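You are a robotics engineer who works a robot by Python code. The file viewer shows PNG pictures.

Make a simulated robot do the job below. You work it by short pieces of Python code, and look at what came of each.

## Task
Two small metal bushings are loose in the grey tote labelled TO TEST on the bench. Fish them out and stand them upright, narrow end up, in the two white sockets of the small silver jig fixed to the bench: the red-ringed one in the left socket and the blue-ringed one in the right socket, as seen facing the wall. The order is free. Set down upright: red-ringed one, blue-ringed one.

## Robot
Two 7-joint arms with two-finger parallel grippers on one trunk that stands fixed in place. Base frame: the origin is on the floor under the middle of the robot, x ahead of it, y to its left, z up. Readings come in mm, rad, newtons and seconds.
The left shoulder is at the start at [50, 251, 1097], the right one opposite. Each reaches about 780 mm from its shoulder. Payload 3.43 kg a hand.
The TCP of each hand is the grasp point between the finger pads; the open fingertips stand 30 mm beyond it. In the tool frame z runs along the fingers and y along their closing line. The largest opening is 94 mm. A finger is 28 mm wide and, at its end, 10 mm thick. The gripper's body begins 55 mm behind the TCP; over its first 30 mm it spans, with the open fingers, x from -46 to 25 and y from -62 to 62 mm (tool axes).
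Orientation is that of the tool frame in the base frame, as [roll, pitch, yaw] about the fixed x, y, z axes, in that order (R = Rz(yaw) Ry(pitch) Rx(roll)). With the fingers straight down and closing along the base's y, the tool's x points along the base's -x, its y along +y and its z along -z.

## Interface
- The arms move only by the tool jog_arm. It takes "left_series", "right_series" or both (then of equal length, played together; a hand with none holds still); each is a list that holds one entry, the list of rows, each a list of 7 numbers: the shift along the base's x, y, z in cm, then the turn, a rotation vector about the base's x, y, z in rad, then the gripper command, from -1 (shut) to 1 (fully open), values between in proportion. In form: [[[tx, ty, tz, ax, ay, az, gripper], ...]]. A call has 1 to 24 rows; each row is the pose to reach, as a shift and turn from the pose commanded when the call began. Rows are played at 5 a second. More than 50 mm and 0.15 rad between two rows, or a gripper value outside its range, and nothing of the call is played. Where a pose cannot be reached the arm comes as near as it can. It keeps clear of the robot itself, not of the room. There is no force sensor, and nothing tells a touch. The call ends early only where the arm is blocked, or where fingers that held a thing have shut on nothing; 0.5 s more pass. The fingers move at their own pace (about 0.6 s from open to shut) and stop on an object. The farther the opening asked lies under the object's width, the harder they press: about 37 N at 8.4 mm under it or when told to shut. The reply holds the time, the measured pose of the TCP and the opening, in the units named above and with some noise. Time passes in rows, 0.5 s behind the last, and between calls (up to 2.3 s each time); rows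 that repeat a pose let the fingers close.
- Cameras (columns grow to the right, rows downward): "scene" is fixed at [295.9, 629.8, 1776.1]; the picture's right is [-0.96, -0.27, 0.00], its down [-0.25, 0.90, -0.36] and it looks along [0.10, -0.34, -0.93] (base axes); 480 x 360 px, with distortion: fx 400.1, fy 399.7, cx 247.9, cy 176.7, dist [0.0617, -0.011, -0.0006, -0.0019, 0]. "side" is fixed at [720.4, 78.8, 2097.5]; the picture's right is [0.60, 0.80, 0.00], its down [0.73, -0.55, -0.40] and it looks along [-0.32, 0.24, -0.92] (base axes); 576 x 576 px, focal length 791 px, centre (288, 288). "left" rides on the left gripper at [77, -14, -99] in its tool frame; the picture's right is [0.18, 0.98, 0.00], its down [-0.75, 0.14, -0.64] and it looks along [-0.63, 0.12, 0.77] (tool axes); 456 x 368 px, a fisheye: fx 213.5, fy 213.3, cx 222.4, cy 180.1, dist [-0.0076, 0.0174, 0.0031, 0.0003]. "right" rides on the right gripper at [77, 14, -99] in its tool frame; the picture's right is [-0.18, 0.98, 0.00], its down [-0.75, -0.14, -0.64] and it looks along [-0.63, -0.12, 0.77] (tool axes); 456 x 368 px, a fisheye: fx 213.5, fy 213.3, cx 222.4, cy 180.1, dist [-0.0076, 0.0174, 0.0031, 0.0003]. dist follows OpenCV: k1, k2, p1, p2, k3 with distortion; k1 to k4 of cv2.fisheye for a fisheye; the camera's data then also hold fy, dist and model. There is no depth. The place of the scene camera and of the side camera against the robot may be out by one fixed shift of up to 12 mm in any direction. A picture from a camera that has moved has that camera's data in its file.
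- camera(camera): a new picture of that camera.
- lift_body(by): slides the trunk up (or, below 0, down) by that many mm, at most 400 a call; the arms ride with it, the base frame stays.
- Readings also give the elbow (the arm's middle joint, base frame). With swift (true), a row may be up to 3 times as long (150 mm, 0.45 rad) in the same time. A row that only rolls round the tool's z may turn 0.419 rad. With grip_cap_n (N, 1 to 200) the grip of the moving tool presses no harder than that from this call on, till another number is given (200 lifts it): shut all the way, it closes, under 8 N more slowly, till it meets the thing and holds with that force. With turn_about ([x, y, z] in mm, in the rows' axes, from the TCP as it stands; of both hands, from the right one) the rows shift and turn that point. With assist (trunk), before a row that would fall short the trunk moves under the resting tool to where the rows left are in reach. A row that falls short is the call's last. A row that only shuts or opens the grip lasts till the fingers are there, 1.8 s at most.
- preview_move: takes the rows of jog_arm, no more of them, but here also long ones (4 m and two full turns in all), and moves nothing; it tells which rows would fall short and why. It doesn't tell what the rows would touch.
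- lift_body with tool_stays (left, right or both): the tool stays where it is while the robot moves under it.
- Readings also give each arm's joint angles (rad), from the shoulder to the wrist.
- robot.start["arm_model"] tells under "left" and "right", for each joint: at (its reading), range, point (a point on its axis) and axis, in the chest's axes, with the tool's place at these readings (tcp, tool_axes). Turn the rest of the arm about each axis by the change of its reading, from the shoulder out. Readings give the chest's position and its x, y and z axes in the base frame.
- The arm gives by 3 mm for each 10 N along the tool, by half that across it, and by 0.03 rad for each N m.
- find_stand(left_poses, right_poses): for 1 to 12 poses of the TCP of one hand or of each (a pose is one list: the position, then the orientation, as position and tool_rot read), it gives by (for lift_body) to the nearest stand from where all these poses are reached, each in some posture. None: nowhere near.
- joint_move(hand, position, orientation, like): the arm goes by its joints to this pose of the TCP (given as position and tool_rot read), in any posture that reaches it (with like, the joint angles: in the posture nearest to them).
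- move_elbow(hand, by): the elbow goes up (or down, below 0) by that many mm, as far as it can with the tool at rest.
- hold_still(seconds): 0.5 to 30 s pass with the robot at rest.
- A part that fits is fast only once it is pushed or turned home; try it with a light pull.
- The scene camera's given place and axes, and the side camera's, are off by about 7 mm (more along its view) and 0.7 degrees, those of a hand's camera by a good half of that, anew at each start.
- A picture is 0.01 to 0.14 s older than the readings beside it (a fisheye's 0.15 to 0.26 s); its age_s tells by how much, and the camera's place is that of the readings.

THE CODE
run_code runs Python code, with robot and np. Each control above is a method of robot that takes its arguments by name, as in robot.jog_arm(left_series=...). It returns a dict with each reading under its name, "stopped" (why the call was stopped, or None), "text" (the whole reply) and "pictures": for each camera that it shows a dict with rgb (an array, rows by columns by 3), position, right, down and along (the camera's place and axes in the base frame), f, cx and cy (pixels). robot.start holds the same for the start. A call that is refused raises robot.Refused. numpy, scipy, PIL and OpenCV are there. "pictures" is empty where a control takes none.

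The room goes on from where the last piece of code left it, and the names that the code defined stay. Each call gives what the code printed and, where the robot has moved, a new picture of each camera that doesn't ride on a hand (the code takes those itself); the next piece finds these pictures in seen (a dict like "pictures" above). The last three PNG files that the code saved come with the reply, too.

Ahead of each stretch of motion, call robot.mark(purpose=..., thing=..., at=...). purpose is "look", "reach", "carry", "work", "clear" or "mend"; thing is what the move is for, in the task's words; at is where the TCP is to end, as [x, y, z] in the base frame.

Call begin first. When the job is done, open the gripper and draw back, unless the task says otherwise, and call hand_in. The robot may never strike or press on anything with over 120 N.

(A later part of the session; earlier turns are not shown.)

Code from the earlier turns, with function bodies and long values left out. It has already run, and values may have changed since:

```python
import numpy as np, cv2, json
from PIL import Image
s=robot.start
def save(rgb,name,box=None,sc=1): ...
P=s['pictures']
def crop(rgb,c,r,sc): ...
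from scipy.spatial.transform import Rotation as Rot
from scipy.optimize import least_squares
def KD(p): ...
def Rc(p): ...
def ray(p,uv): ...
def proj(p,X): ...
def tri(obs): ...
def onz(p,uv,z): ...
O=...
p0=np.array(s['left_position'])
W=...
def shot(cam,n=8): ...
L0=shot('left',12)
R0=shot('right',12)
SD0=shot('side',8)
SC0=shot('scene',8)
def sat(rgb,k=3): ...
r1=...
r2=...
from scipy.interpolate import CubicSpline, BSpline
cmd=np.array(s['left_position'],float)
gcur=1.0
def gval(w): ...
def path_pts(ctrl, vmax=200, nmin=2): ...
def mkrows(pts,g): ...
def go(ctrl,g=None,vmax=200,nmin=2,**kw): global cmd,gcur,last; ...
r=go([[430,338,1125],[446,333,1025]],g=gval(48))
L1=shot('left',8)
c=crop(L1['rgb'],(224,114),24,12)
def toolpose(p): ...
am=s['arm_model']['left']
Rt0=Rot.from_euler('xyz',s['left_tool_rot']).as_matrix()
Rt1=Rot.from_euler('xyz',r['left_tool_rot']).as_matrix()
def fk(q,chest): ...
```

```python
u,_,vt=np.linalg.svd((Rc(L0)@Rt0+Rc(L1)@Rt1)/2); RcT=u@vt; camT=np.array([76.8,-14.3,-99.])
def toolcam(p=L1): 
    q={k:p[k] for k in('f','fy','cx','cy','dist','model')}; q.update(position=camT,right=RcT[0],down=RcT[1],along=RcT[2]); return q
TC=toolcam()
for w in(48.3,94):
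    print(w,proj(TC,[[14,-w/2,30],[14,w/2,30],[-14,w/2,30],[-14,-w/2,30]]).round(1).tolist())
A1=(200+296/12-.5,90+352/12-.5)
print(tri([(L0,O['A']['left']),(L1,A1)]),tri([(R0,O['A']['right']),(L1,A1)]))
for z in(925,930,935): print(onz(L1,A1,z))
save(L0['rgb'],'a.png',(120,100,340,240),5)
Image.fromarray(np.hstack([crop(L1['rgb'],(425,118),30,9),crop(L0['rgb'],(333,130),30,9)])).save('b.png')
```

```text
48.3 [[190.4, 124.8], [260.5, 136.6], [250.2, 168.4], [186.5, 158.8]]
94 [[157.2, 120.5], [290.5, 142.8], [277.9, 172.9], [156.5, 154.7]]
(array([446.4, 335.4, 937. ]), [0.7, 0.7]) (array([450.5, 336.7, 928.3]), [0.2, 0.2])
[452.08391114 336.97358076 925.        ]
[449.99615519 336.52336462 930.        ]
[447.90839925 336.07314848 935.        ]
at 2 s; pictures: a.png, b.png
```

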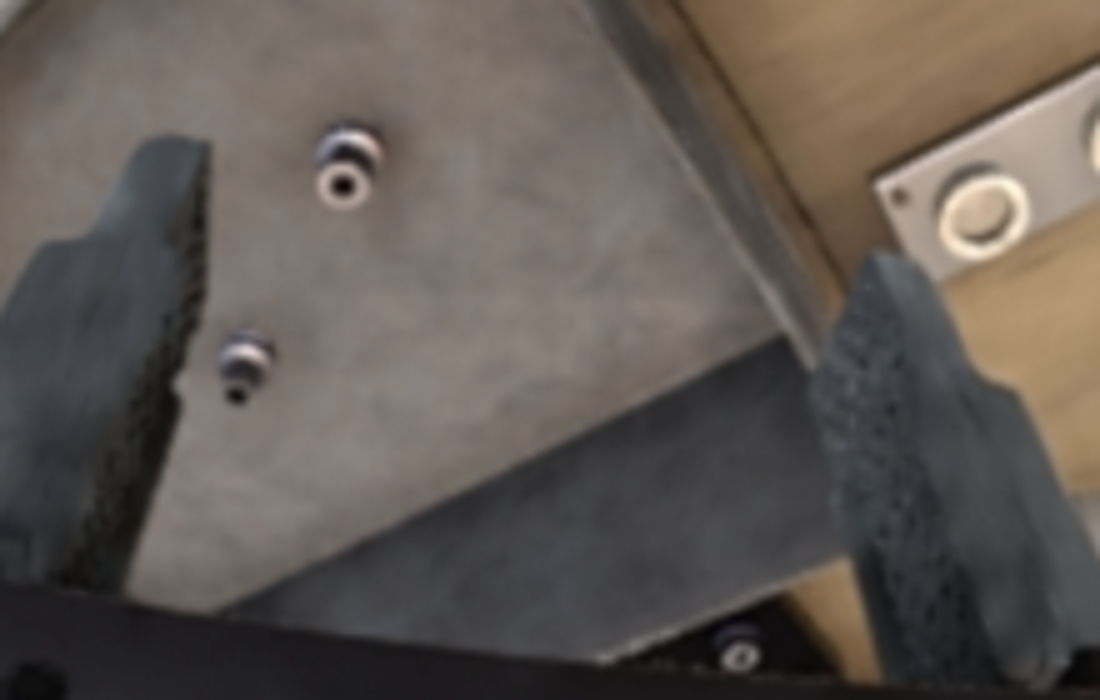

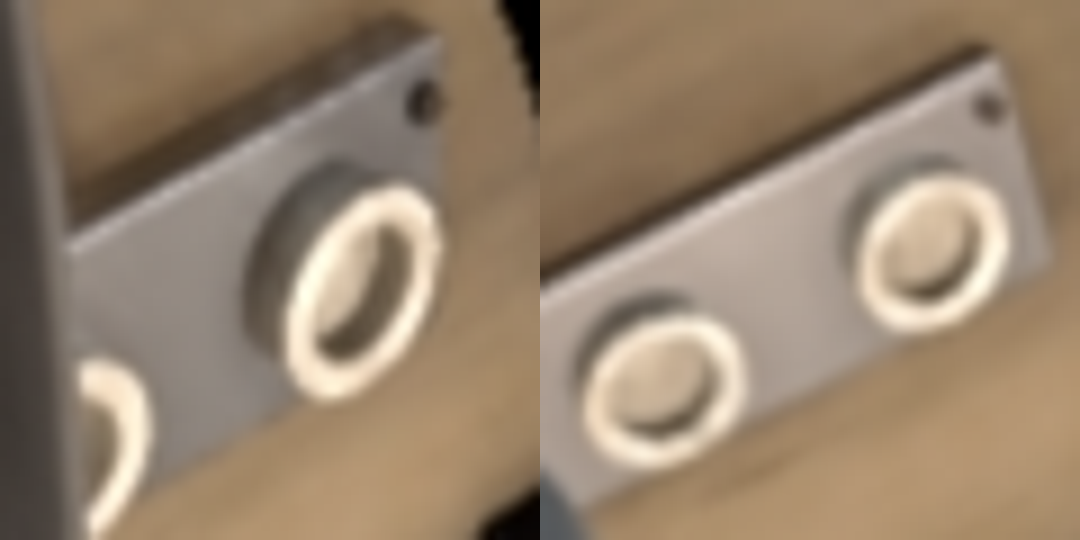

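```python
from scipy.ndimage import map_coordinates, gaussian_filter
def gray(p): return p.get('f32',p['rgb'].astype(np.float32)).mean(2)
def circ(c,rad,ang): return np.stack([c[0]+rad*np.cos(ang),c[1]+rad*np.sin(ang),np.full_like(ang,c[2])],1)
def fitcirc(p,c,rad,sign,win=2.0,ang=None,it=3,ret=False):
    # edge of a level circle; sign +1: brighter outward
    G=gray(p); ang=np.linspace(0,2*np.pi,48,endpoint=False) if ang is None else ang; c=np.array(c,float)
    for _ in range(it):
        rs=rad+np.linspace(-win,win,41); I=np.array([map_coordinates(G,proj(p,circ(c,x,ang))[:,::-1].T,order=3) for x in rs])
        d=sign*np.gradient(I,axis=0); rr=rs[d.argmax(0)]; E=np.stack([c[0]+rr*np.cos(ang),c[1]+rr*np.sin(ang)],1)
        f=least_squares(lambda v:np.hypot(*(E-v[:2]).T)-v[2],[c[0],c[1],rad],loss='soft_l1',f_scale=0.2); c[:2]=f.x[:2]; rad=f.x[2]
    if ret: return proj(p,np.c_[E,np.full(len(E),c[2])])
    return c.round(2),round(rad,2),round(float(np.std(f.fun)),2),proj(p,c)[0].round(2)
V={'L0':('left',L0),'L1':('left',L1),'R0':('right',R0),'SD':('side',SD0),'SC':('scene',SC0)}
nm={'left':'L0','right':'R0','side':'SD','scene':'SC'}
OB={k:{nm[c]:(uv,0.4 if k in('A','B','S1','S2','screw1','screw2','jigc1') else 1.5) for c,uv in o.items()} for k,o in O.items() if k not in('pb1','pb2')}
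OB['A']['L1']=(A1,0.4); OB['S1']['L1']=((395+362/9-.5,88+290/9-.5),0.5)
OB['screw1']['L1']=((395+425/9-.5,88+102/9-.5),0.5); OB['jigc1']['L1']=((395+440/9-.5,88+37/9-.5),0.6)
OB['floorNR']['L1']=((42.5,159.5),1.0); OB['rimFL']['L1']=((399,233),2); OB['rimNR']['L0']=((47.5,193),1.5)
OB['floorFL']={'L1':((353,165.5),1),'L0':((276.5,166.5),1),'SD':((426,315),1),'R0':((438.5,133),1)}
for k,rad in(('A',4.7),('S1',13),('S2',13)):
    for v in OB[k]:
        if v=='R0' or v=='SC': continue
        p=V[v][1]; c=onz(p,OB[k][v][0],930 if k=='A' else 922)
        print(k,v,'in',fitcirc(p,c,rad,1),'out',fitcirc(p,c,8.3 if k=='A' else 18.5,-1,2.5))
FT=[(94,1,-1,(161.5,128.1)),(94,1,1,(293.5,150.1)),(94,-1,1,(281.1,177.1)),(94,-1,-1,(161.3,157.5)),(48.3,1,-1,(194.2,132)),(48.3,1,1,(265.3,143.8)),(48.3,-1,1,(254.8,172.3))]
def adj(p,d,shift=0):
    q=dict(p); R=Rc(p); q['position']=np.array(p['position'])+R.T@d[:3]+shift; R2=Rot.from_rotvec(d[3:]).as_matrix().T@R
    q['right'],q['down'],q['along']=R2; return q
cams=['left','right','side','scene']
def BA():
    keys=list(OB); hv=[v for v in V if V[v][0] in('left','right')]
    X0=np.array([tri([(V[v][1],o[0]) for v,o in OB[k].items()])[0] for k in keys])
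    def unp(x):
        M=dict(zip(cams,x[:24].reshape(4,6))); sh=x[24:27]; hw=x[27:30]; N=dict(zip(hv,x[30:30+6*len(hv)].reshape(-1,6))); X=dict(zip(keys,x[30+6*len(hv):].reshape(-1,3)))
        C={v:(adj(adj(p,N[v]),M[c]) if v in N else adj(p,M[c],sh)) for v,(c,p) in V.items()}
        return M,sh,hw,N,X,C
    def res(x):
        M,sh,hw,N,X,C=unp(x); R=[]
        for c in cams: R+=list(M[c]/(np.array([2.5,2.5,3,.004,.004,.004]) if c in('left','right') else np.array([4,4,6,.007,.007,.007])))
        R+=list(sh/6); R+=[(hw[0]-13)/1.5,(hw[1]-30)/0.7,hw[2]/1.0]
        for v in hv: R+=list(N[v]/np.array([.5,.5,.5,.0015,.0015,.0015]))
        for k in keys:
            for v,(uv,sg) in OB[k].items(): R+=list((proj(C[v],X[k])[0]-uv)/sg)
        T=adj(TC,M['left'])
        for w,sx,sy,uv in FT: R+=list((proj(T,[sx*hw[0],sy*(w+hw[2])/2,hw[1]])[0]-uv)/np.array([0.8,1.0 if sx>0 else 2.5]))
        R+=[(X['A'][2]-X['B'][2])/0.3,(X['S1'][2]-X['S2'][2])/0.2,(X['screw1'][2]-X['screw2'][2])/0.2,(X['floorNR'][2]-X['floorFL'][2])/0.5]+[(X[k][2]-X['rimNL'][2])/0.5 for k in('rimFL','rimFR','rimNR')]
        return np.array(R)
    x0=np.r_[np.zeros(27),13,30,0,np.zeros(6*len(hv)),X0.ravel()]
    f=least_squares(res,x0,loss='soft_l1',f_scale=2,x_scale='jac'); M,sh,hw,N,X,C=unp(f.x)
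    sd=np.sqrt(np.diag(np.linalg.inv(f.jac.T@f.jac)))
    print('cost',round(f.cost,1),len(f.fun)-len(x0),'hw',hw.round(1),'shift',sh.round(1))
    for c in cams: print(c,M[c][:3].round(1),np.degrees(M[c][3:]).round(2))
    for k,e in zip(keys,sd[30+6*len(hv):].reshape(-1,3)): print(k,X[k].round(1),e.round(1),{v:(proj(C[v],X[k])[0]-o[0]).round(1).tolist() for v,o in OB[k].items()})
    return M,X,C
M,X,C=BA()
```

```text
A SD in (array([440.33, 340.55, 930.  ]), np.float64(5.17), 0.22, array([313.83, 362.89])) out (array([440.44, 340.4 , 930.  ]), np.float64(8.86), 0.21, array([313.8 , 363.01]))
A L0 in (array([449.48, 334.44, 930.  ]), np.float64(4.15), 0.17, array([188.11, 136.64])) out (array([449.56, 334.54, 930.  ]), np.float64(9.18), 0.19, array([188.17, 136.69]))
A L1 in (array([450.04, 336.64, 930.  ]), np.float64(4.83), 0.09, array([224.28, 118.89])) out (array([449.92, 336.4 , 930.  ]), np.float64(8.59), 0.25, array([224.06, 118.75]))
S1 SD in (array([360.07, 634.85, 922.  ]), np.float64(13.9), 0.95, array([423.  , 226.81])) out (array([359.03, 635.78, 922.  ]), np.float64(19.15), 0.31, array([423.02, 226.07]))
S1 L0 in (array([367.91, 625.52, 922.  ]), np.float64(13.0), 0.42, array([346.06, 127.49])) out (array([368.27, 626.41, 922.  ]), np.float64(19.15), 0.29, array([346.32, 127.76]))
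S1 L1 in (array([368.97, 624.87, 922.  ]), np.float64(12.35), 0.42, array([434.86, 120.18])) out (array([368.99, 625.2 , 922.  ]), np.float64(18.94), 0.35, array([434.96, 120.25]))
S2 SD in (array([409.72, 584.89, 922.  ]), np.float64(13.86), 0.89, array([419.85, 264.47])) out (array([410.62, 584.36, 922.  ]), np.float64(17.32), 0.85, array([419.97, 265.04]))
S2 L0 in (array([416.53, 575.91, 922.  ]), np.float64(13.2), 0.48, array([316.29, 142.72])) out (array([417.33, 576.86, 922.  ]), np.float64(19.16), 0.25, array([316.53, 143.16]))
cost 28.0 70 hw [12.9 29.8  0.8] shift [-1.5 -0.7 -4.6]
left [-3.3 -3.6 -2.9] [-0.09  0.07 -0.06]
right [ 0.7 -1.8  1.3] [ 0.08 -0.06 -0.09]
side [-0.1  1.6  1.1] [-0.34 -0.05  0.  ]
scene [1.4 1.2 1. ] [-0.24  0.37 -0.04]
A [446.2 331.9 930.5] [1.4 0.7 2.3] {'SD': [0.1, -0.0], 'SC': [-0.0, -0.0], 'L0': [0.2, 0.0], 'R0': [-0.0, 0.1], 'L1': [-0.1, -0.2]}
B [552.1 296.6 930.5] [1.8 1.  2.3] {'SD': [0.0, 0.2], 'SC': [0.3, -0.0], 'L0': [0.0, 0.3], 'R0': [0.2, -0.2]}
S1 [364.9 626.1 917.3] [1.5 1.8 2.4] {'SD': [0.1, -0.4], 'SC': [-0.3, -0.1], 'L0': [-0.2, -0.2], 'L1': [-0.2, 0.0]}
S2 [414.4 576.3 917.3] [1.5 1.6 2.4] {'SD': [-0.1, 0.2], 'SC': [0.0, -0.1], 'L0': [0.4, 0.1]}
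screw1 [331.6 631.3 907.7] [1.5 1.9 2.5] {'SD': [-0.1, 0.2], 'SC': [0.2, 0.2], 'L0': [-0.0, 0.2], 'L1': [0.0, -0.0]}
screw2 [419.3 542.9 907.7] [1.6 1.5 2.5] {'SC': [0.2, 0.1], 'L0': [-0.1, 0.2]}
rimNL [ 277.2  328.3 1023.9] [1.7 1.4 2.5] {'SD': [0.0, -0.5], 'SC': [-0.7, 0.1], 'L0': [-0.4, -0.2]}
rimFL [ 483.7  536.5 1024. ] [2.1 2.2 2.5] {'SD': [-0.0, -0.4], 'SC': [-0.5, -0.0], 'L1': [-0.8, -0.9]}
rimFR [ 765.4  256.2 1023.9] [3.2 2.3 2.6] {'SD': [-0.7, -0.4], 'SC': [-1.6, -0.1]}
rimNR [ 555.4   50.9 1023.9] [2.6 2.3 2.5] {'SD': [0.2, -0.1], 'SC': [-0.7, 0.0], 'L0': [-0.7, -0.4]}
floorNR [554.1  60.6 906.8] [3.4 4.1 3.6] {'SC': [-0.6, 0.9], 'L0': [-0.0, -0.8], 'L1': [-0.4, 0.2]}
jigc1 [320.8 629.4 906.1] [1.5 1.9 2.6] {'SD': [0.0, 0.0], 'SC': [-0.1, -0.0], 'L0': [-0.0, -0.1], 'L1': [0.1, -0.0]}
floorFL [485.3 528.7 906.8] [2.  2.5 3.6] {'L1': [-0.4, 2.9], 'L0': [5.6, -2.8], 'SD': [-0.9, 0.2], 'R0': [-1.2, 0.1]}
at 2 s; pictures: none, as the robot has not moved
```

```python
r=go([[446.3,332,949]],vmax=130)
L2=shot('left',8); save(L2['rgb'],'a.png',(150,90,310,220),7); print(toolpose(L2)); print(fk(r['left_joint angles'],r['chest position'])[0])
```

```text
5 rows; cmd [446.3 332.  949. ] stopped None
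time_s: 3.4
left_position: [445.3, 332.9, 948.5]
left_tool_rot: [3.141, -0.003, -3.14]
left_grip_width: 48.5
left_joint angles: [-0.737, 2.344, 0.532, 1.752, 2.087, -1.164, 0.55]
left_elbow: [207.8, 456.1, 1246.4]
right_position: [342.0, 13.1, 1145.2]
right_tool_rot: [3.142, 0.001, -3.141]
right_grip_width: 94.2
right_joint angles: [2.018, 0.077, -1.274, 1.48, -1.131, 1.909, -1.595]
right_elbow: [317.9, -256.6, 1227.6]
left joints allow a turn about the tool's z of: [3.665, -2.618]
trunk travel left (down, up): [-313.0, 119.0]
chest position: [0.9, 0.1, 1096.0]
chest axes: [[1.0, 0.0, 0.0], [0.0, 1.0, 0.0], [0.0, 0.0, 1.0]]
(array([445.06172833, 333.4455758 , 949.35471368]), array([[-9.99994569e-01, -9.90084700e-04, -3.14339782e-03],
       [-9.89124888e-04,  9.99999464e-01, -3.06882096e-04],
       [ 3.14369997e-03, -3.03771217e-04, -9.99995012e-01]]))
[445.68488555 332.77779307 947.96579736]
at 4 s; pictures: scene, side, a.png
```

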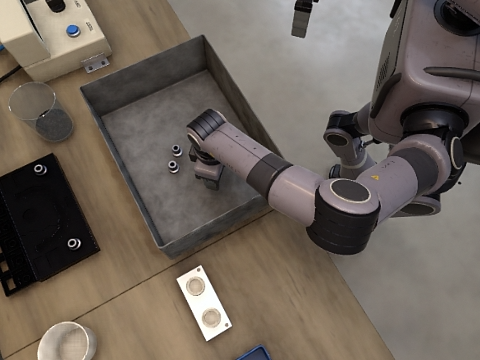

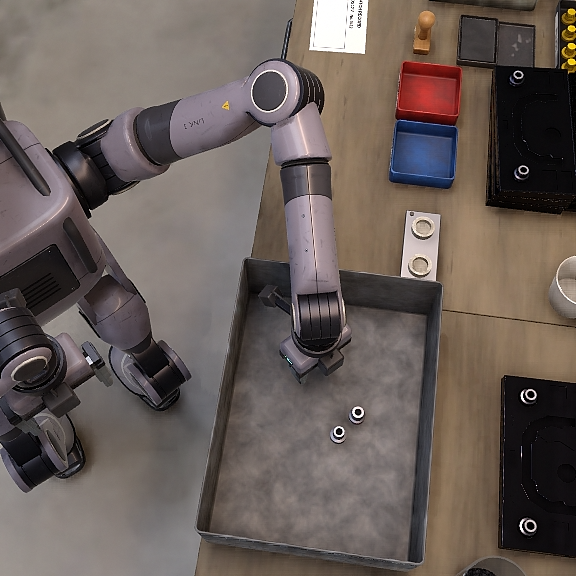

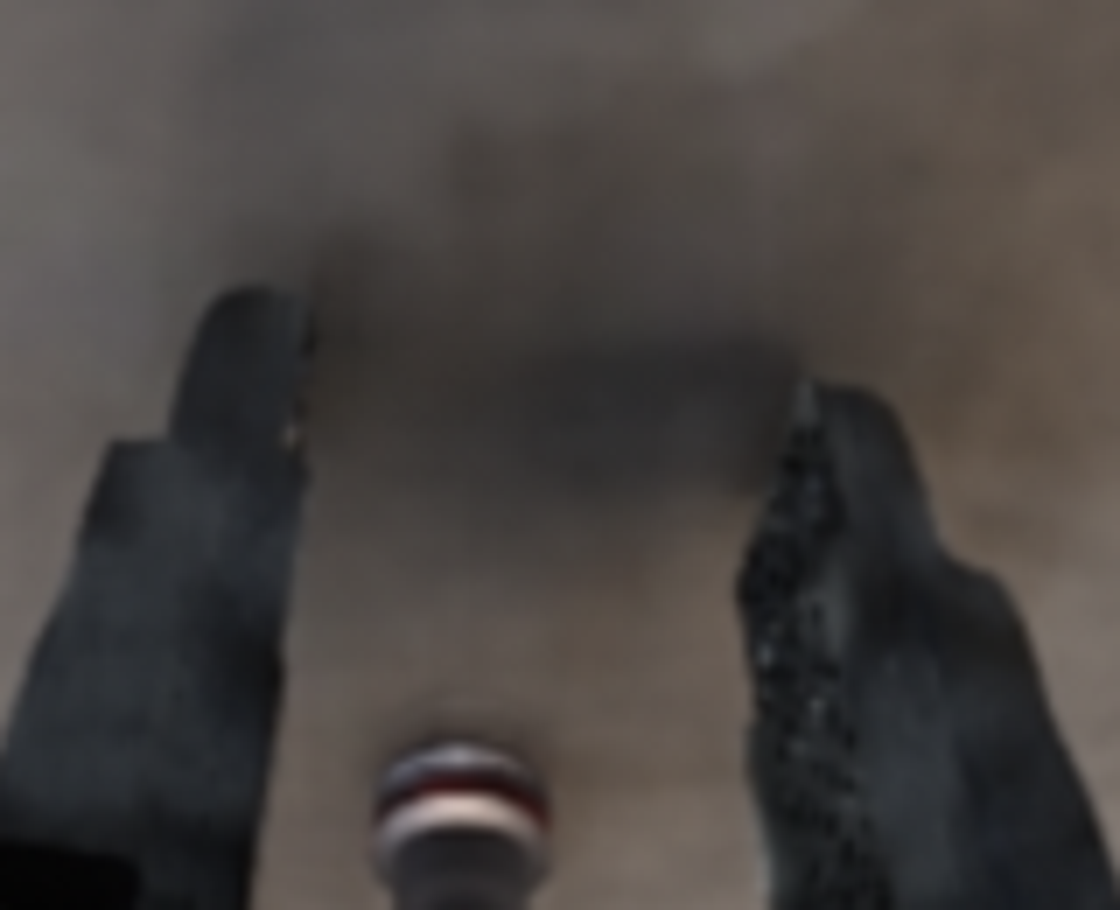

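```python
SD2=shot('side',6); SC2=shot('scene',6); R2=shot('right',8); L2b=shot('left',8)
save(L2b['rgb'],'a.png',None,2.5)
r1=np.hstack([crop(SD2['rgb'],(348,424),24,12),crop(SC2['rgb'],(175,158),24,12)])
r2=np.hstack([crop(L2b['rgb'],(212,212),24,12),crop(R2['rgb'],(370,170),24,12)])
Image.fromarray(np.vstack([r1,r2])).save('b.png')
```

```text
at 4 s; pictures: a.png, b.png
```

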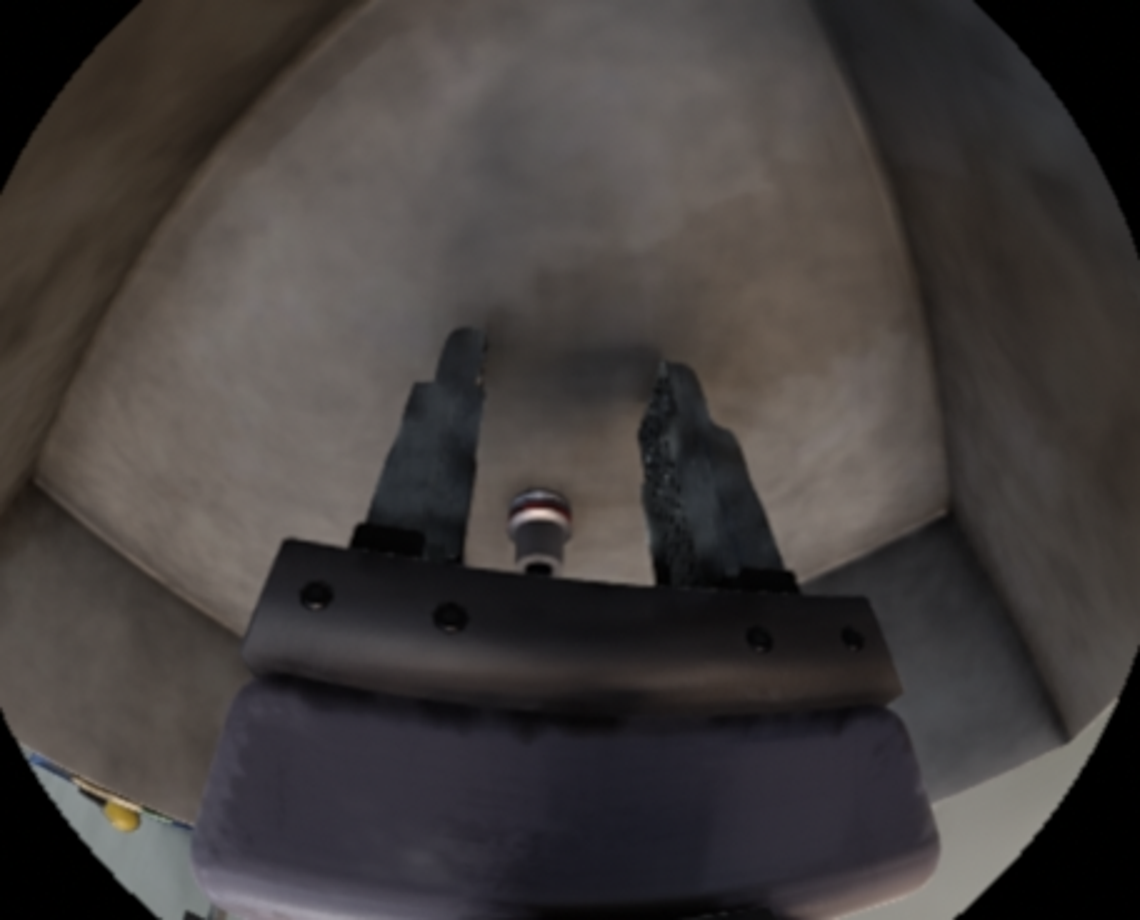

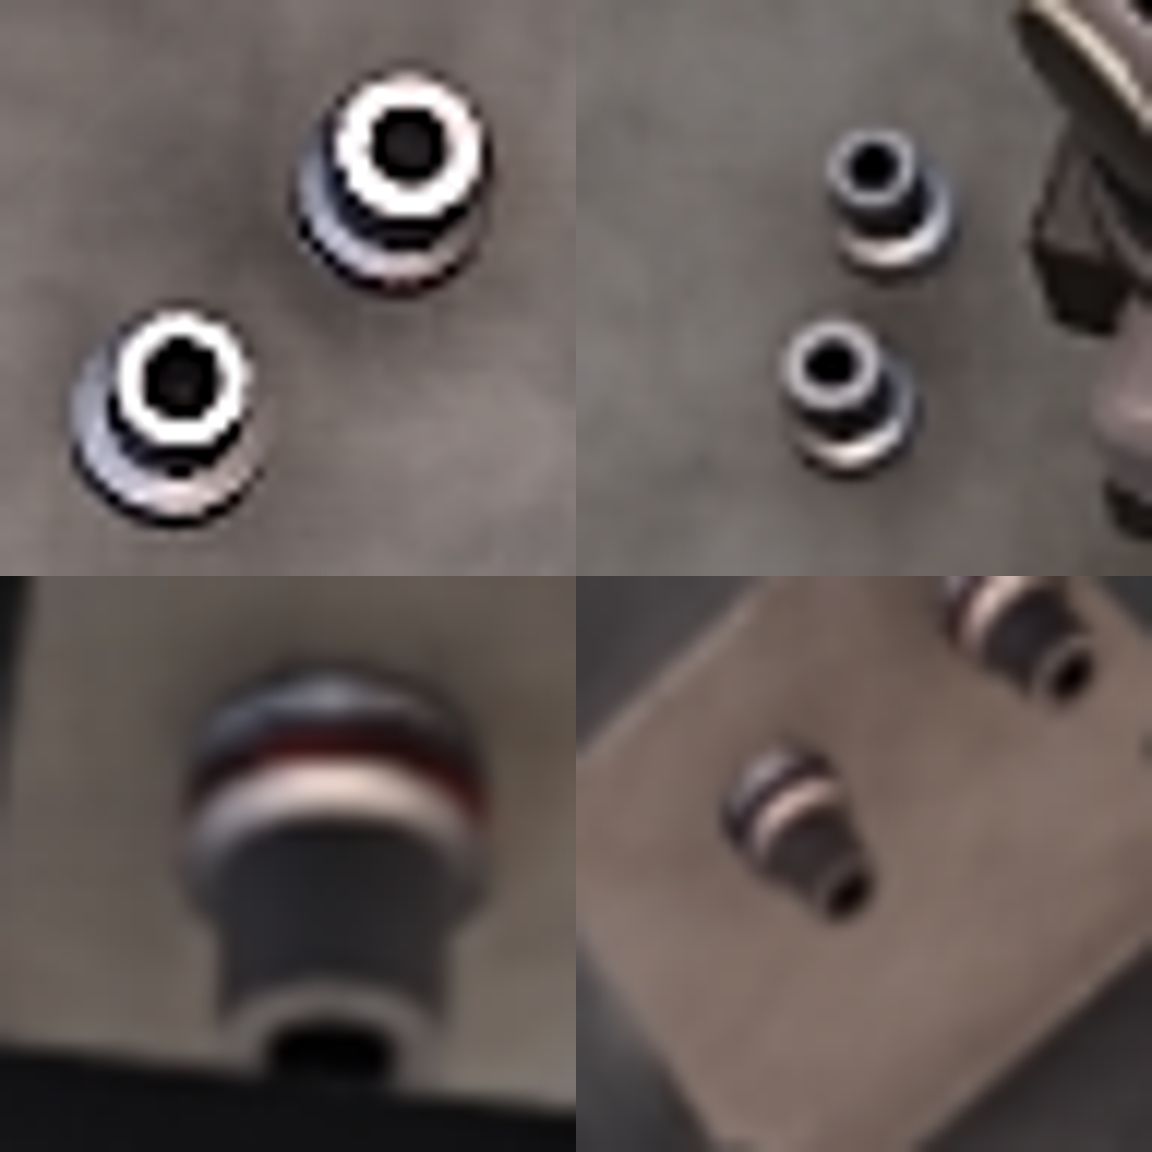

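```python
V['L2']=('left',L2b)
OB['A']['SD']=((313.8,362.95),.3); OB['A']['L0']=((188.14,136.66),.25); OB['A']['L1']=((224.2,118.85),.25)
OB['S1']['L0']=((346.3,127.7),.3); OB['S1']['L1']=((434.95,120.25),.4); OB['S2']['L0']=((316.5,143.1),.3)
OB['A2']={'SD':((324+408/12-.5,400+145/12-.5),.3),'SC':((151+(831-576)/12-.5,134+365/12-.5),.3),'R0':((346+(1068-576)/12-.5,146+(673-576)/12-.5),.4),'L2':((188+332/12-.5,188+(1056-576)/12-.5),.6)}
OB['B']['SD']=((324+182/12-.5,400+378/12-.5),.3); OB['B']['SC']=((151+(872-576)/12-.5,134+166/12-.5),.3)
OB['floorFL'].pop('L0'); OB['floorFL']['L2']=((379.5,204),1); OB['floorNR']['L2']=((13.5,191),1); OB['rimFL']['L2']=((428,296),2)
M,X,C=BA()
def overlay(p,curves,box,sc):
    im=np.array(Image.fromarray(p['rgb']).crop(box).resize(((box[2]-box[0])*sc,(box[3]-box[1])*sc),Image.BICUBIC))
    im=(255*(im/255.)**0.75).astype(np.uint8)
    for pts,col in curves:
        for uv in (proj(p,pts)+.5-box[:2])*sc: cv2.circle(im,tuple(int(round(x)) for x in uv),1,col,-1)
    return im
an=np.linspace(0,2*np.pi,48,endpoint=False)
def bush(c,h1=19,h2=28,r1=8.5,r2=12):
    c=np.array(c); return [(circ(c,r1,an),(0,255,0)),(circ(c-[0,0,h1],r2,an),(255,255,0)),(circ(c-[0,0,h2],r2,an),(0,255,255))]
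Image.fromarray(np.hstack([overlay(C['L2'],bush(X['A2']),(192,188,240,236),12),overlay(C['L1'],bush(X['A']),(200,90,248,138),12)])).save('a.png')
a=X['A2']; ctrl=[[a[0]-65,a[1]-3,985],[a[0]-5,a[1],990],[a[0],a[1],974]]
pts=path_pts([cmd]+ctrl,160); print(pts.round(0)); print(robot.preview_move(left_series=[mkrows(pts,gval(31))])['text'])
```

```text
cost 114.5 79 hw [12.8 29.8  0.8] shift [-0.  -1.1 -5.1]
left [-3.4 -3.5 -2.6] [-0.05  0.1  -0.1 ]
right [-0.4 -1.7  0.7] [ 0.05 -0.15 -0.08]
side [-0.6  1.2  0.3] [-0.29 -0.07 -0.06]
scene [0.3 1.2 2.6] [-0.32  0.55 -0.08]
A [446.3 332.1 929.4] [1.3 0.6 2.2] {'SD': [0.1, 0.1], 'SC': [-0.3, -0.2], 'L0': [0.2, 0.1], 'R0': [0.3, -0.2], 'L1': [-0.1, -0.1]}
B [552.  296.8 929.4] [1.7 0.8 2.2] {'SD': [0.0, 0.1], 'SC': [-0.0, -0.3], 'L0': [0.1, 0.1], 'R0': [0.6, -0.8]}
S1 [364.7 625.8 918.4] [1.4 1.7 2.3] {'SD': [0.1, -0.4], 'SC': [-0.3, -0.2], 'L0': [-0.1, -0.1], 'L1': [-0.0, -0.0]}
S2 [414.2 576.3 918.4] [1.4 1.4 2.3] {'SD': [0.1, 0.0], 'SC': [-0.2, -0.2], 'L0': [0.1, -0.1]}
screw1 [331.1 631.2 907.7] [1.4 1.7 2.4] {'SD': [-0.1, 0.2], 'SC': [0.2, 0.2], 'L0': [0.0, 0.2], 'L1': [0.0, 0.0]}
screw2 [418.7 542.9 907.7] [1.5 1.4 2.4] {'SC': [0.1, 0.0], 'L0': [-0.0, 0.1]}
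rimNL [ 277.1  328.3 1024.6] [1.7 1.4 2.3] {'SD': [0.3, -0.8], 'SC': [-0.6, -0.2], 'L0': [-0.4, -0.1]}
rimFL [ 484.   536.  1024.7] [1.9 2.1 2.2] {'SD': [0.0, -0.2], 'SC': [-0.9, -0.5], 'L1': [-1.0, 0.1], 'L2': [0.1, -3.6]}
rimFR [ 765.2  256.6 1024.5] [3.1 2.2 2.3] {'SD': [-0.8, -0.9], 'SC': [-2.4, -0.9]}
rimNR [ 555.4   51.2 1024.5] [2.5 2.2 2.3] {'SD': [0.3, -0.7], 'SC': [-1.0, -0.9], 'L0': [-0.9, -0.2]}
floorNR [555.   58.9 905.1] [2.8 3.3 2.5] {'SC': [-1.0, -0.0], 'L0': [-0.3, -1.0], 'L1': [-0.5, 0.1], 'L2': [0.6, -0.2]}
jigc1 [320.4 629.3 906.1] [1.4 1.7 2.5] {'SD': [0.0, 0.1], 'SC': [-0.0, -0.0], 'L0': [0.0, -0.1], 'L1': [0.1, 0.1]}
floorFL [483.7 531.1 905. ] [1.8 2.1 2.5] {'L1': [0.7, 2.0], 'SD': [-0.5, -0.8], 'R0': [-0.5, -0.9], 'L2': [-0.9, -0.2]}
A2 [543.2 341.6 911.7] [1.7 0.8 2.2] {'SD': [-0.0, 0.0], 'SC': [1.9, 4.4], 'R0': [-5.3, 7.2], 'L2': [0.1, 0.9]}
[[452. 333. 955.]
 [468. 336. 970.]
 [492. 339. 984.]
 [519. 341. 988.]
 [539. 341. 981.]
 [543. 342. 974.]]
every row is in reach
at 4 s; pictures: scene, side, a.png
```

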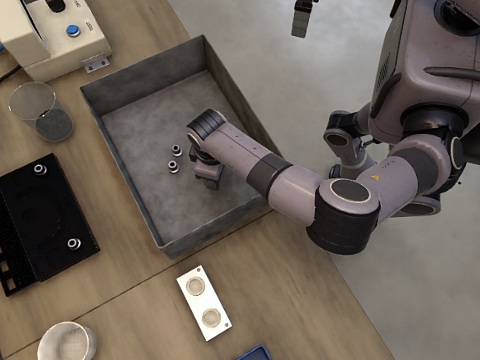

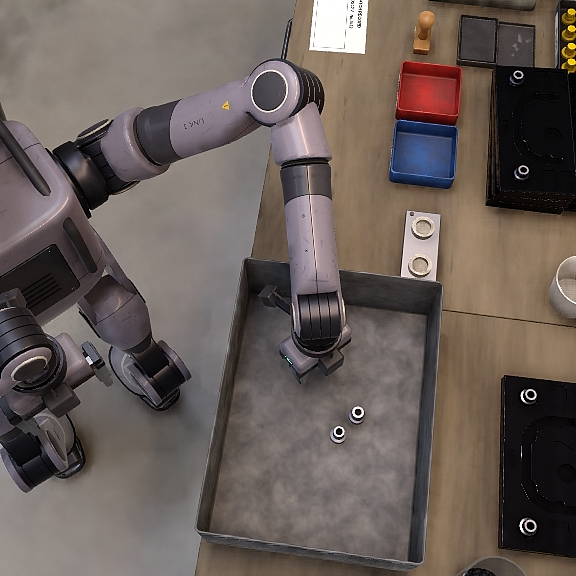

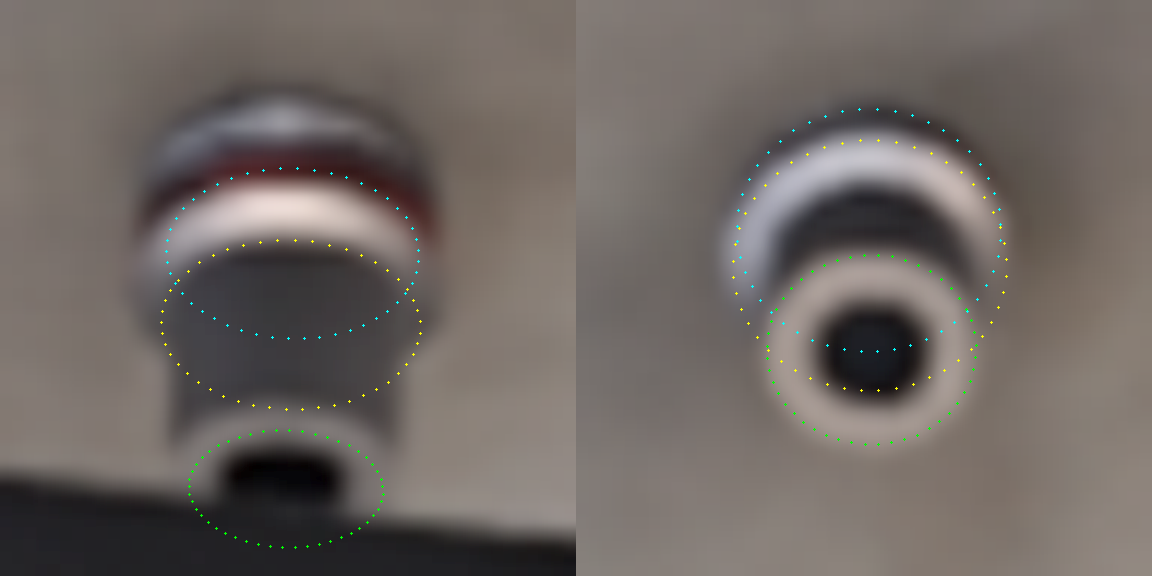

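```python
for v,o in OB['A2'].items(): print(v,onz(C[v],o[0],930).round(1))
print(tri([(C[v],OB['A2'][v][0]) for v in('SD','SC','R0')]))
print([ (p['age_s'],p['position']) for p in (L2,L2b,R2,SD2,SC2)])
q=robot.camera(camera='left'); print({k:v for k,v in q.items() if k!='pictures'})
L2c=shot('left',6); R2c=shot('right',6); SD2c=shot('side',4)
r1=np.hstack([crop(p['rgb'],(215,212),24,8) for p in(L2,L2b,L2c)]); r2=np.hstack([crop(R2c['rgb'],(378,158),24,8),crop(SD2['rgb'],(348,424),24,8),crop(SD2c['rgb'],(348,424),24,8)])
Image.fromarray(np.vstack([r1,r2])).save('a.png')
```

```text
SD [545.9 337.6 930. ]
SC [545.4 338.7 930. ]
R0 [510.  334.1 930. ]
L2 [518.1 337.7 930. ]
(array([538.3, 342.5, 917. ]), [5.9, 12.5, 17.5])
[(0.187, array([ 368.5875,  319.1   , 1048.6   ])), (0.187, array([ 368.6,  319.1, 1048.6])), (0.216, array([ 262.4,   26.7, 1244.5])), (0.043, array([ 720.4,   78.8, 2097.5])), (0.052, array([ 295.9,  629.8, 1776.1]))]
{'stopped': None, 'text': 'taken', 'taken': ''}
at 4 s; pictures: a.png
```

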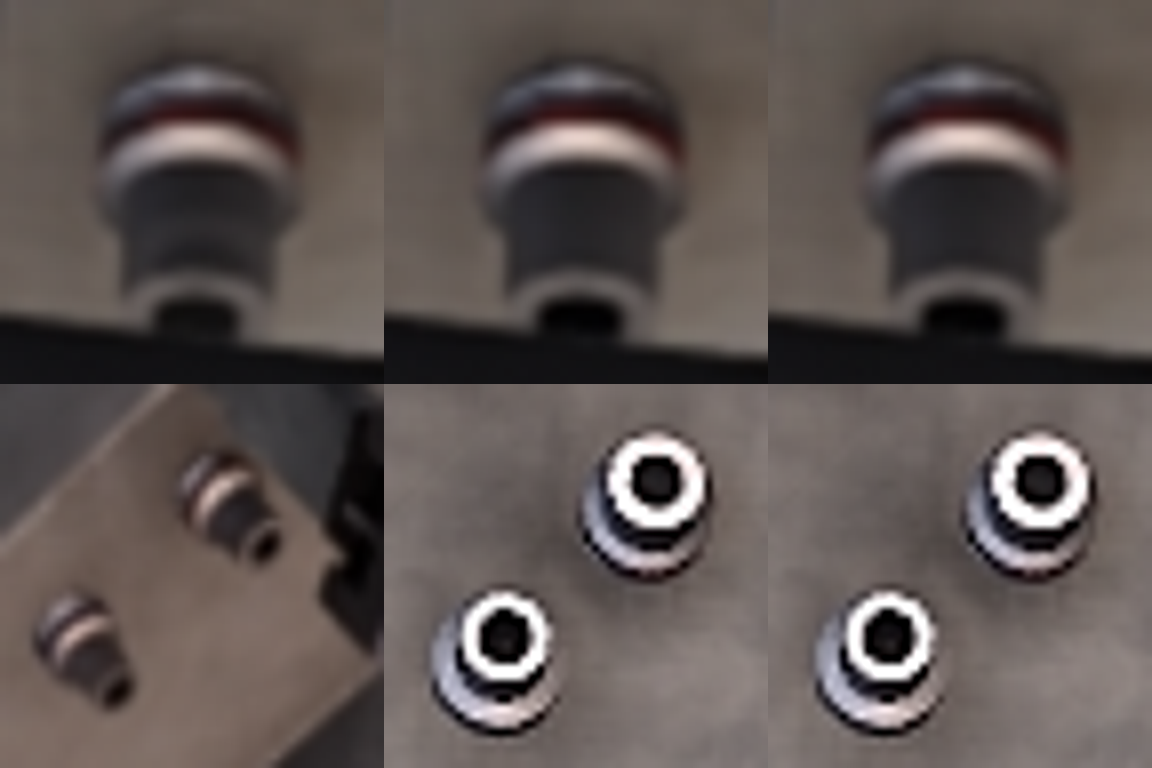

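```python
OB['A2'].pop('R0'); OB['A2'].pop('L2')
a=np.array([546.3,337.5,930])
robot.mark(purpose='mend',thing='red-ringed bushing, at its new place in the tote',at=[546,338,948])
r=go([[a[0]-70,a[1]-3,985],[a[0]-5,a[1],992],[a[0],a[1],976]],g=gval(31),vmax=160)
robot.camera(camera='left')
L3=shot('left',8); save(L3['rgb'],'a.png',(130,80,310,220),6); print(toolpose(L3)[0]); print(fk(r['left_joint angles'],r['chest position'])[0])
```

```text
6 rows; cmd [546.3 337.5 976. ] stopped None
time_s: 5.2
left_position: [545.4, 338.1, 975.9]
left_tool_rot: [3.141, 0.0, -3.14]
left_grip_width: 31.0
left_joint angles: [-1.007, 2.534, 0.737, 1.194, 2.189, -1.339, 0.318]
left_elbow: [273.3, 410.9, 1217.4]
right_position: [342.1, 13.1, 1145.2]
right_tool_rot: [3.142, 0.001, -3.141]
right_grip_width: 94.2
right_joint angles: [2.016, 0.079, -1.276, 1.484, -1.131, 1.908, -1.593]
right_elbow: [315.6, -254.6, 1234.0]
left joints allow a turn about the tool's z of: [3.316, -2.618]
trunk travel left (down, up): [-313.0, 119.0]
chest position: [1.0, -0.3, 1097.7]
chest axes: [[1.0, 0.0, 0.0], [0.0, 1.0, 0.0001], [0.0, -0.0001, 1.0]]
[545.48655901 338.27046089 975.39977672]
[545.74938771 336.88919266 974.88062548]
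at 5 s; pictures: scene, side, a.png
```

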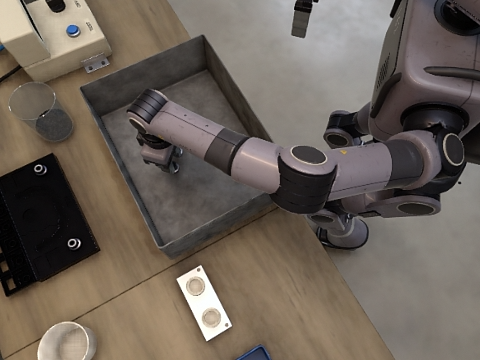

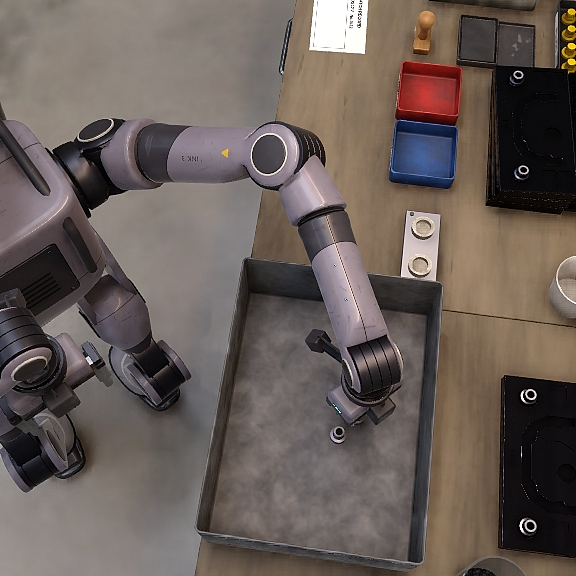

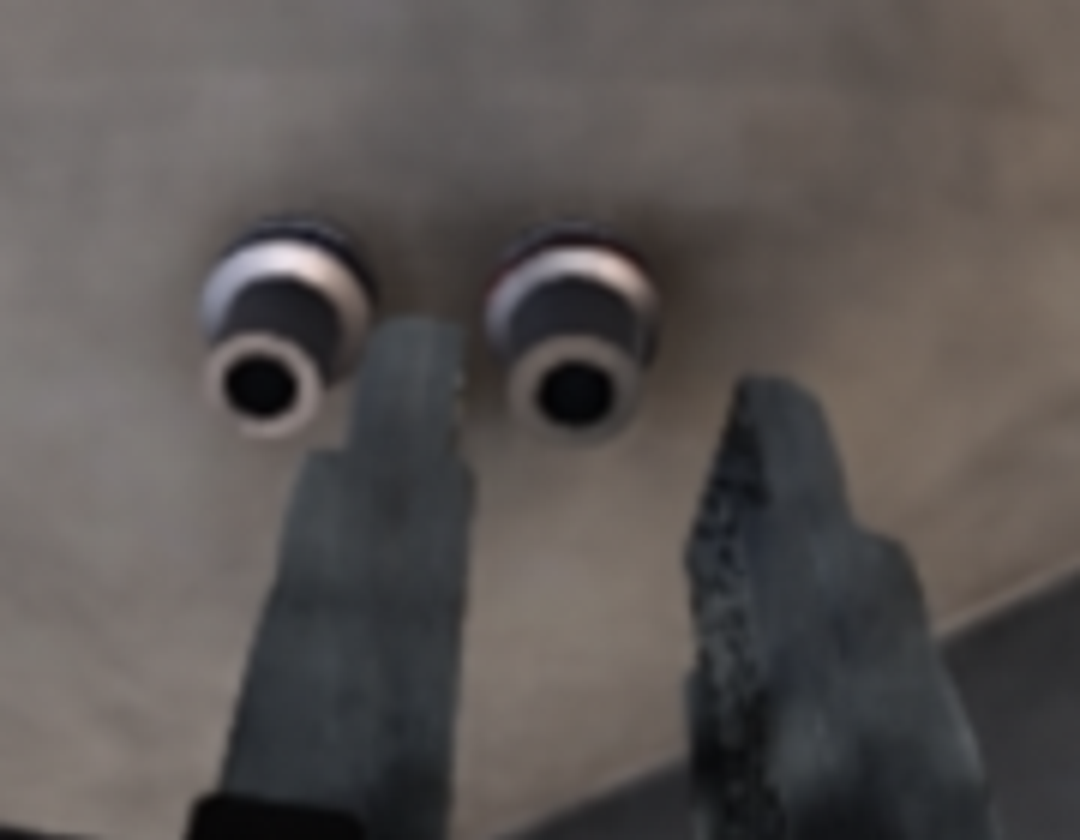

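```python
V['L3']=('left',L3); p=adj(L3,M['left'])
for k,uv in(('A2',(130+575/6-.5,80+393/6-.5)),('B',(130+262/6-.5,80+385/6-.5))):
    f=fitcirc(p,onz(p,uv,930),4.9,1); print(k,f,fitcirc(p,f[0],8.4,-1)); OB[k]['L3']=(tuple(f[3]),.25)
FT+=[(31,1,-1,(130+468/6-.5,80+324/6-.5)),(31,1,1,(130+740/6-.5,80+374/6-.5)),(31,-1,1,(130+685/6-.5,80+548/6-.5))]
M,X,C=BA()
Image.fromarray(np.hstack([overlay(C['L3'],bush(X['A2'],r2=13)+bush(X['B'],r2=13),(155,108,251,160),12)])).save('a.png')
```

```text
A2 (array([548.18, 338.14, 930.  ]), np.float64(5.04), 0.1, array([225.46, 145.23])) (array([549.74, 338.69, 930.  ]), np.float64(9.98), 0.82, array([225.76, 147.01]))
B (array([554.23, 297.08, 930.  ]), np.float64(5.06), 0.08, array([172.97, 143.96])) (array([554.17, 297.21, 930.  ]), np.float64(7.86), 0.13, array([173.14, 143.92]))
cost 19.7 85 hw [12.9 29.8  0.7] shift [-1.5 -0.3 -3. ]
left [-3.5 -4.  -2.6] [-0.19  0.12 -0.03]
right [ 0.6 -1.2  1.1] [ 0.05 -0.04 -0.14]
side [ 0.   0.7 -0.4] [-0.42 -0.06 -0.03]
scene [1.1 1.  1.9] [-0.25  0.36 -0.  ]
A [446.8 332.3 930.5] [1.1 0.5 2. ] {'SD': [-0.1, -0.1], 'SC': [-0.0, 0.1], 'L0': [0.2, 0.1], 'R0': [-0.0, 0.2], 'L1': [-0.1, 0.0]}
B [553.1 297.1 930.6] [1.4 0.6 2. ] {'SD': [0.1, 0.2], 'SC': [0.1, 0.1], 'L0': [0.1, 0.4], 'R0': [0.2, -0.1], 'L3': [-0.0, -0.1]}
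S1 [365.7 626.2 918.9] [1.3 1.5 2.2] {'SD': [0.1, -0.4], 'SC': [-0.3, -0.2], 'L0': [-0.1, -0.1], 'L1': [-0.0, 0.0]}
S2 [415.3 576.7 919. ] [1.3 1.3 2.2] {'SD': [0.1, 0.1], 'SC': [-0.1, -0.1], 'L0': [0.1, -0.1]}
screw1 [332.2 631.7 908.2] [1.3 1.6 2.3] {'SD': [-0.1, 0.3], 'SC': [0.3, 0.2], 'L0': [0.1, 0.2], 'L1': [0.1, 0.1]}
screw2 [419.9 543.2 908.2] [1.4 1.2 2.3] {'SC': [0.2, 0.1], 'L0': [-0.1, 0.2]}
rimNL [ 277.6  328.6 1025.5] [1.6 1.4 2.1] {'SD': [0.2, -0.7], 'SC': [-0.7, 0.0], 'L0': [-0.4, -0.1]}
rimFL [ 484.7  536.4 1025.6] [1.8 2.  2.1] {'SD': [-0.1, -0.2], 'SC': [-0.7, -0.3], 'L1': [-0.9, 0.3], 'L2': [0.1, -2.4]}
rimFR [ 766.4  256.5 1025.5] [2.7 2.1 2.2] {'SD': [-0.8, -0.5], 'SC': [-2.0, -0.2]}
rimNR [ 556.    51.  1025.4] [2.3 2.  2.2] {'SD': [0.2, -0.5], 'SC': [-0.8, -0.3], 'L0': [-1.1, 0.1]}
floorNR [556.1  57.5 904.1] [2.7 3.2 2.4] {'SC': [-0.7, 0.5], 'L0': [-0.6, -1.2], 'L1': [-0.7, -0.1], 'L2': [0.6, 0.2]}
jigc1 [321.4 629.8 906.6] [1.3 1.6 2.4] {'SD': [-0.0, 0.1], 'SC': [-0.0, -0.0], 'L0': [0.1, -0.1], 'L1': [0.1, 0.1]}
floorFL [484.5 532.5 904. ] [1.6 2.  2.4] {'L1': [0.7, 1.3], 'SD': [-0.3, -0.9], 'R0': [-1.1, -0.8], 'L2': [-0.8, -0.1]}
A2 [547.  337.9 931. ] [1.4 0.6 2.1] {'SD': [0.1, 0.1], 'SC': [0.1, -0.1], 'L3': [0.0, -0.0]}
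at 5 s; pictures: a.png
```

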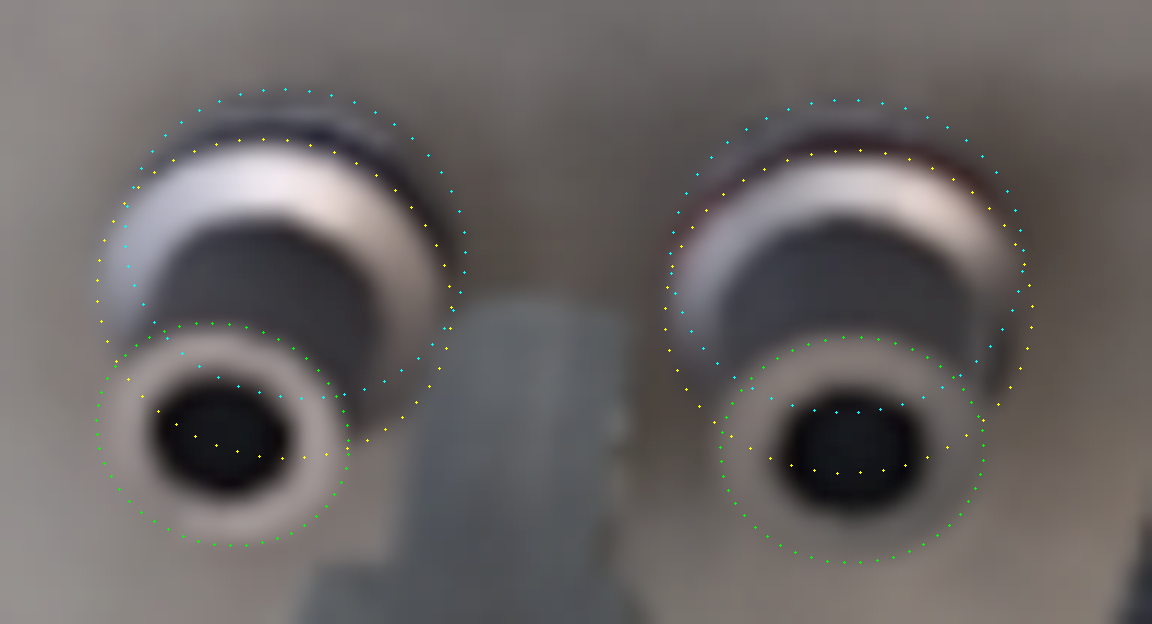

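```python
robot.mark(purpose='reach',thing='red-ringed bushing',at=[547,338,949])
r=go([[547.6,337.4,949]],vmax=110,nmin=3)
robot.camera(camera='left'); L4=shot('left',6); p=adj(L4,M['left'])
f=fitcirc(p,X['A2'],5,1); print(f,toolpose(L4)[0])
ims=[crop(L4['rgb'],(226,155),48,6)]
if f[2]<0.3 and abs(f[1]-5)<0.5 and np.linalg.norm(f[0][:2]-X['A2'][:2])<2.5:
    r=robot.jog_arm(left_series=[[[0,0,0,0,0,0,-1]]]); gcur=-1; print(r['text'])
    robot.camera(camera='left'); L5=shot('left',6); ims.append(crop(L5['rgb'],(226,155),48,6))
Image.fromarray(np.hstack(ims)).save('a.png')
```

```text
3 rows; cmd [547.6 337.4 949. ] stopped None
time_s: 6.2
left_position: [545.9, 337.5, 949.7]
left_tool_rot: [3.141, 0.002, -3.14]
left_grip_width: 31.0
left_joint angles: [-1.051, 2.529, 0.728, 1.21, 2.171, -1.281, 0.326]
left_elbow: [275.3, 410.4, 1207.4]
right_position: [342.0, 13.2, 1145.2]
right_tool_rot: [3.142, 0.001, -3.141]
right_grip_width: 94.2
right_joint angles: [2.016, 0.079, -1.276, 1.484, -1.131, 1.908, -1.593]
right_elbow: [315.6, -254.6, 1234.0]
left joints allow a turn about the tool's z of: [3.316, -2.618]
trunk travel left (down, up): [-313.0, 119.0]
chest position: [1.0, -0.2, 1097.7]
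chest axes: [[1.0, 0.0, 0.0], [0.0, 1.0, 0.0], [0.0, 0.0, 1.0]]
(array([547.72, 339.17, 930.95]), np.float64(5.1), 0.12, array([226.95, 164.83])) [545.32128856 338.66755402 949.92594486]
time_s: 6.9
left_position: [546.1, 337.1, 949.6]
left_tool_rot: [3.14, 0.002, -3.14]
left_grip_width: 17.0
left_joint angles: [-1.051, 2.531, 0.728, 1.21, 2.171, -1.281, 0.328]
left_elbow: [276.1, 411.9, 1211.2]
right_position: [342.0, 13.2, 1145.2]
right_tool_rot: [3.142, 0.001, -3.141]
right_grip_width: 94.2
right_joint angles: [2.016, 0.079, -1.276, 1.482, -1.131, 1.908, -1.593]
right_elbow: [315.6, -254.6, 1234.0]
left joints allow a turn about the tool's z of: [3.316, -2.618]
trunk travel left (down, up): [-313.0, 119.0]
chest position: [1.0, -0.2, 1097.7]
chest axes: [[1.0, 0.0, 0.0], [0.0, 1.0, 0.0], [0.0, 0.0, 1.0]]
at 7 s; pictures: scene, side, a.png
```

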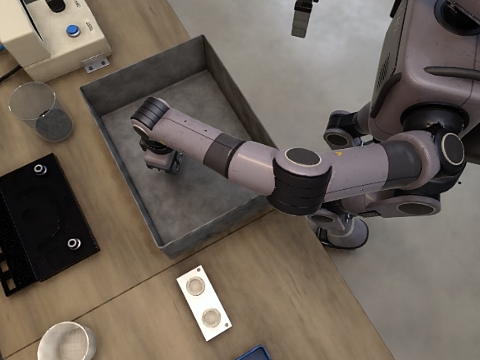

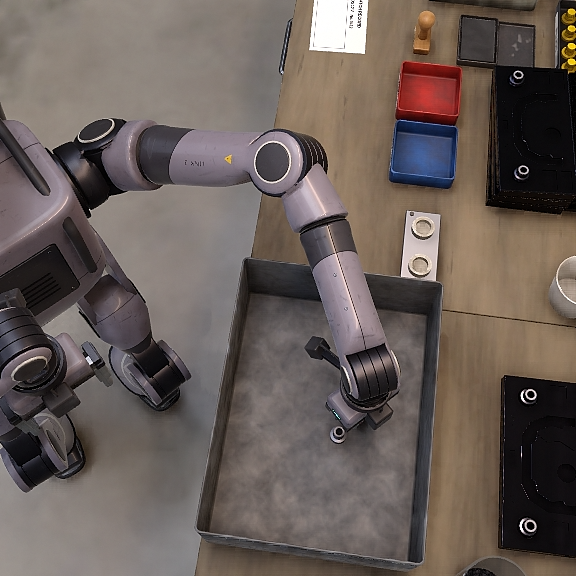

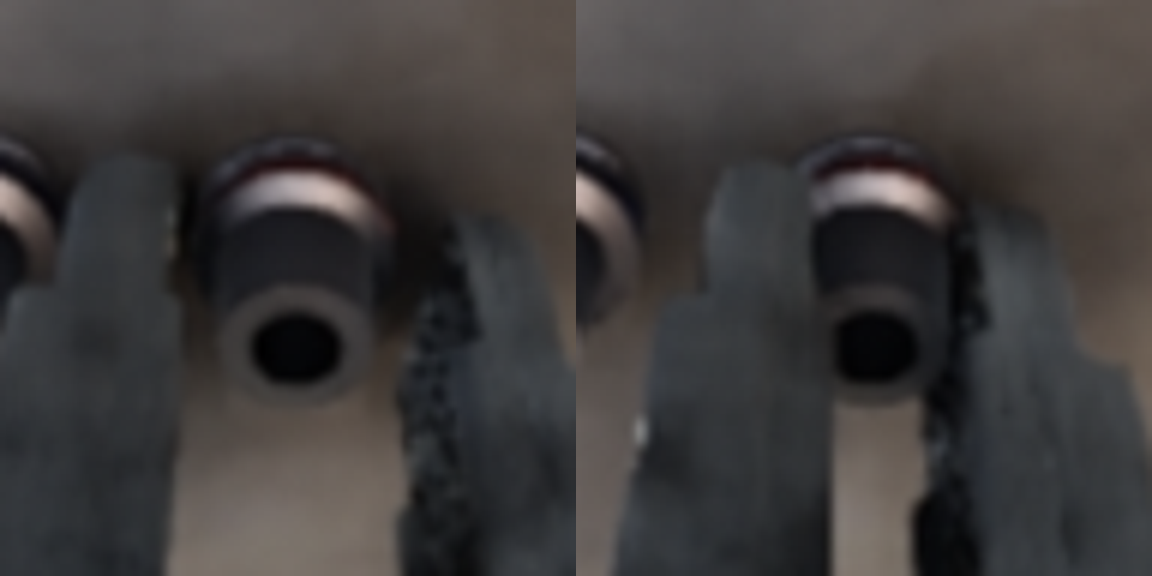

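```python
def clearance(pts):
    pts=np.vstack([cmd,pts]); D=np.vstack([np.linspace(a,b,10) for a,b in zip(pts[:-1],pts[1:])])
    d=np.abs(D[:,1]-D[:,0]-51.4)/np.sqrt(2); return (D[d<35,2]-47-1025.5).min()
ctrl=[[547,339,1035],[485,435,1116],[380,603,1116],[365.7,626,1010]]
pts=path_pts([cmd]+ctrl,230); print(pts.round(0),clearance(pts)); pv=robot.preview_move(left_series=[mkrows(pts,None)])['text']; print(pv)
if 'every row' in pv and clearance(pts)>20:
    robot.mark(purpose='carry',thing='red-ringed bushing to the left socket',at=[366,626,957])
    r=go(ctrl,vmax=230)
    robot.camera(camera='left'); L6=shot('left',8); save(L6['rgb'],'a.png',(130,70,310,210),6); print(toolpose(L6)[0])
```

```text
[[ 548.  338.  954.]
 [ 547.  339.  970.]
 [ 545.  342.  994.]
 [ 539.  350. 1023.]
 [ 529.  367. 1054.]
 [ 512.  394. 1081.]
 [ 490.  427. 1100.]
 [ 467.  465. 1111.]
 [ 443.  503. 1116.]
 [ 419.  540. 1114.]
 [ 399.  573. 1101.]
 [ 383.  598. 1078.]
 [ 374.  613. 1052.]
 [ 369.  621. 1030.]
 [ 366.  625. 1015.]
 [ 366.  626. 1010.]] 39.0395110769673
every row is in reach
16 rows; cmd [ 365.7  626.  1010. ] stopped None
time_s: 10.5
left_position: [365.4, 626.1, 1009.0]
left_tool_rot: [3.141, 0.002, -3.14]
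left_grip_width: 17.0
left_joint angles: [-0.367, 1.78, 0.454, 1.239, 1.73, -1.707, -0.236]
left_elbow: [90.0, 540.1, 1155.4]
right_position: [342.1, 13.2, 1145.2]
right_tool_rot: [3.142, 0.001, -3.141]
right_grip_width: 94.2
right_joint angles: [2.016, 0.079, -1.276, 1.484, -1.131, 1.908, -1.593]
right_elbow: [315.6, -254.6, 1234.0]
left joints allow a turn about the tool's z of: [2.618, -3.316]
trunk travel left (down, up): [-313.0, 119.0]
chest position: [1.0, -0.1, 1097.7]
chest axes: [[1.0, 0.0, -0.0001], [0.0, 1.0, -0.0001], [0.0001, 0.0001, 1.0]]
[ 365.65002439  627.74930328 1010.56051655]
at 11 s; pictures: scene, side, a.png
```

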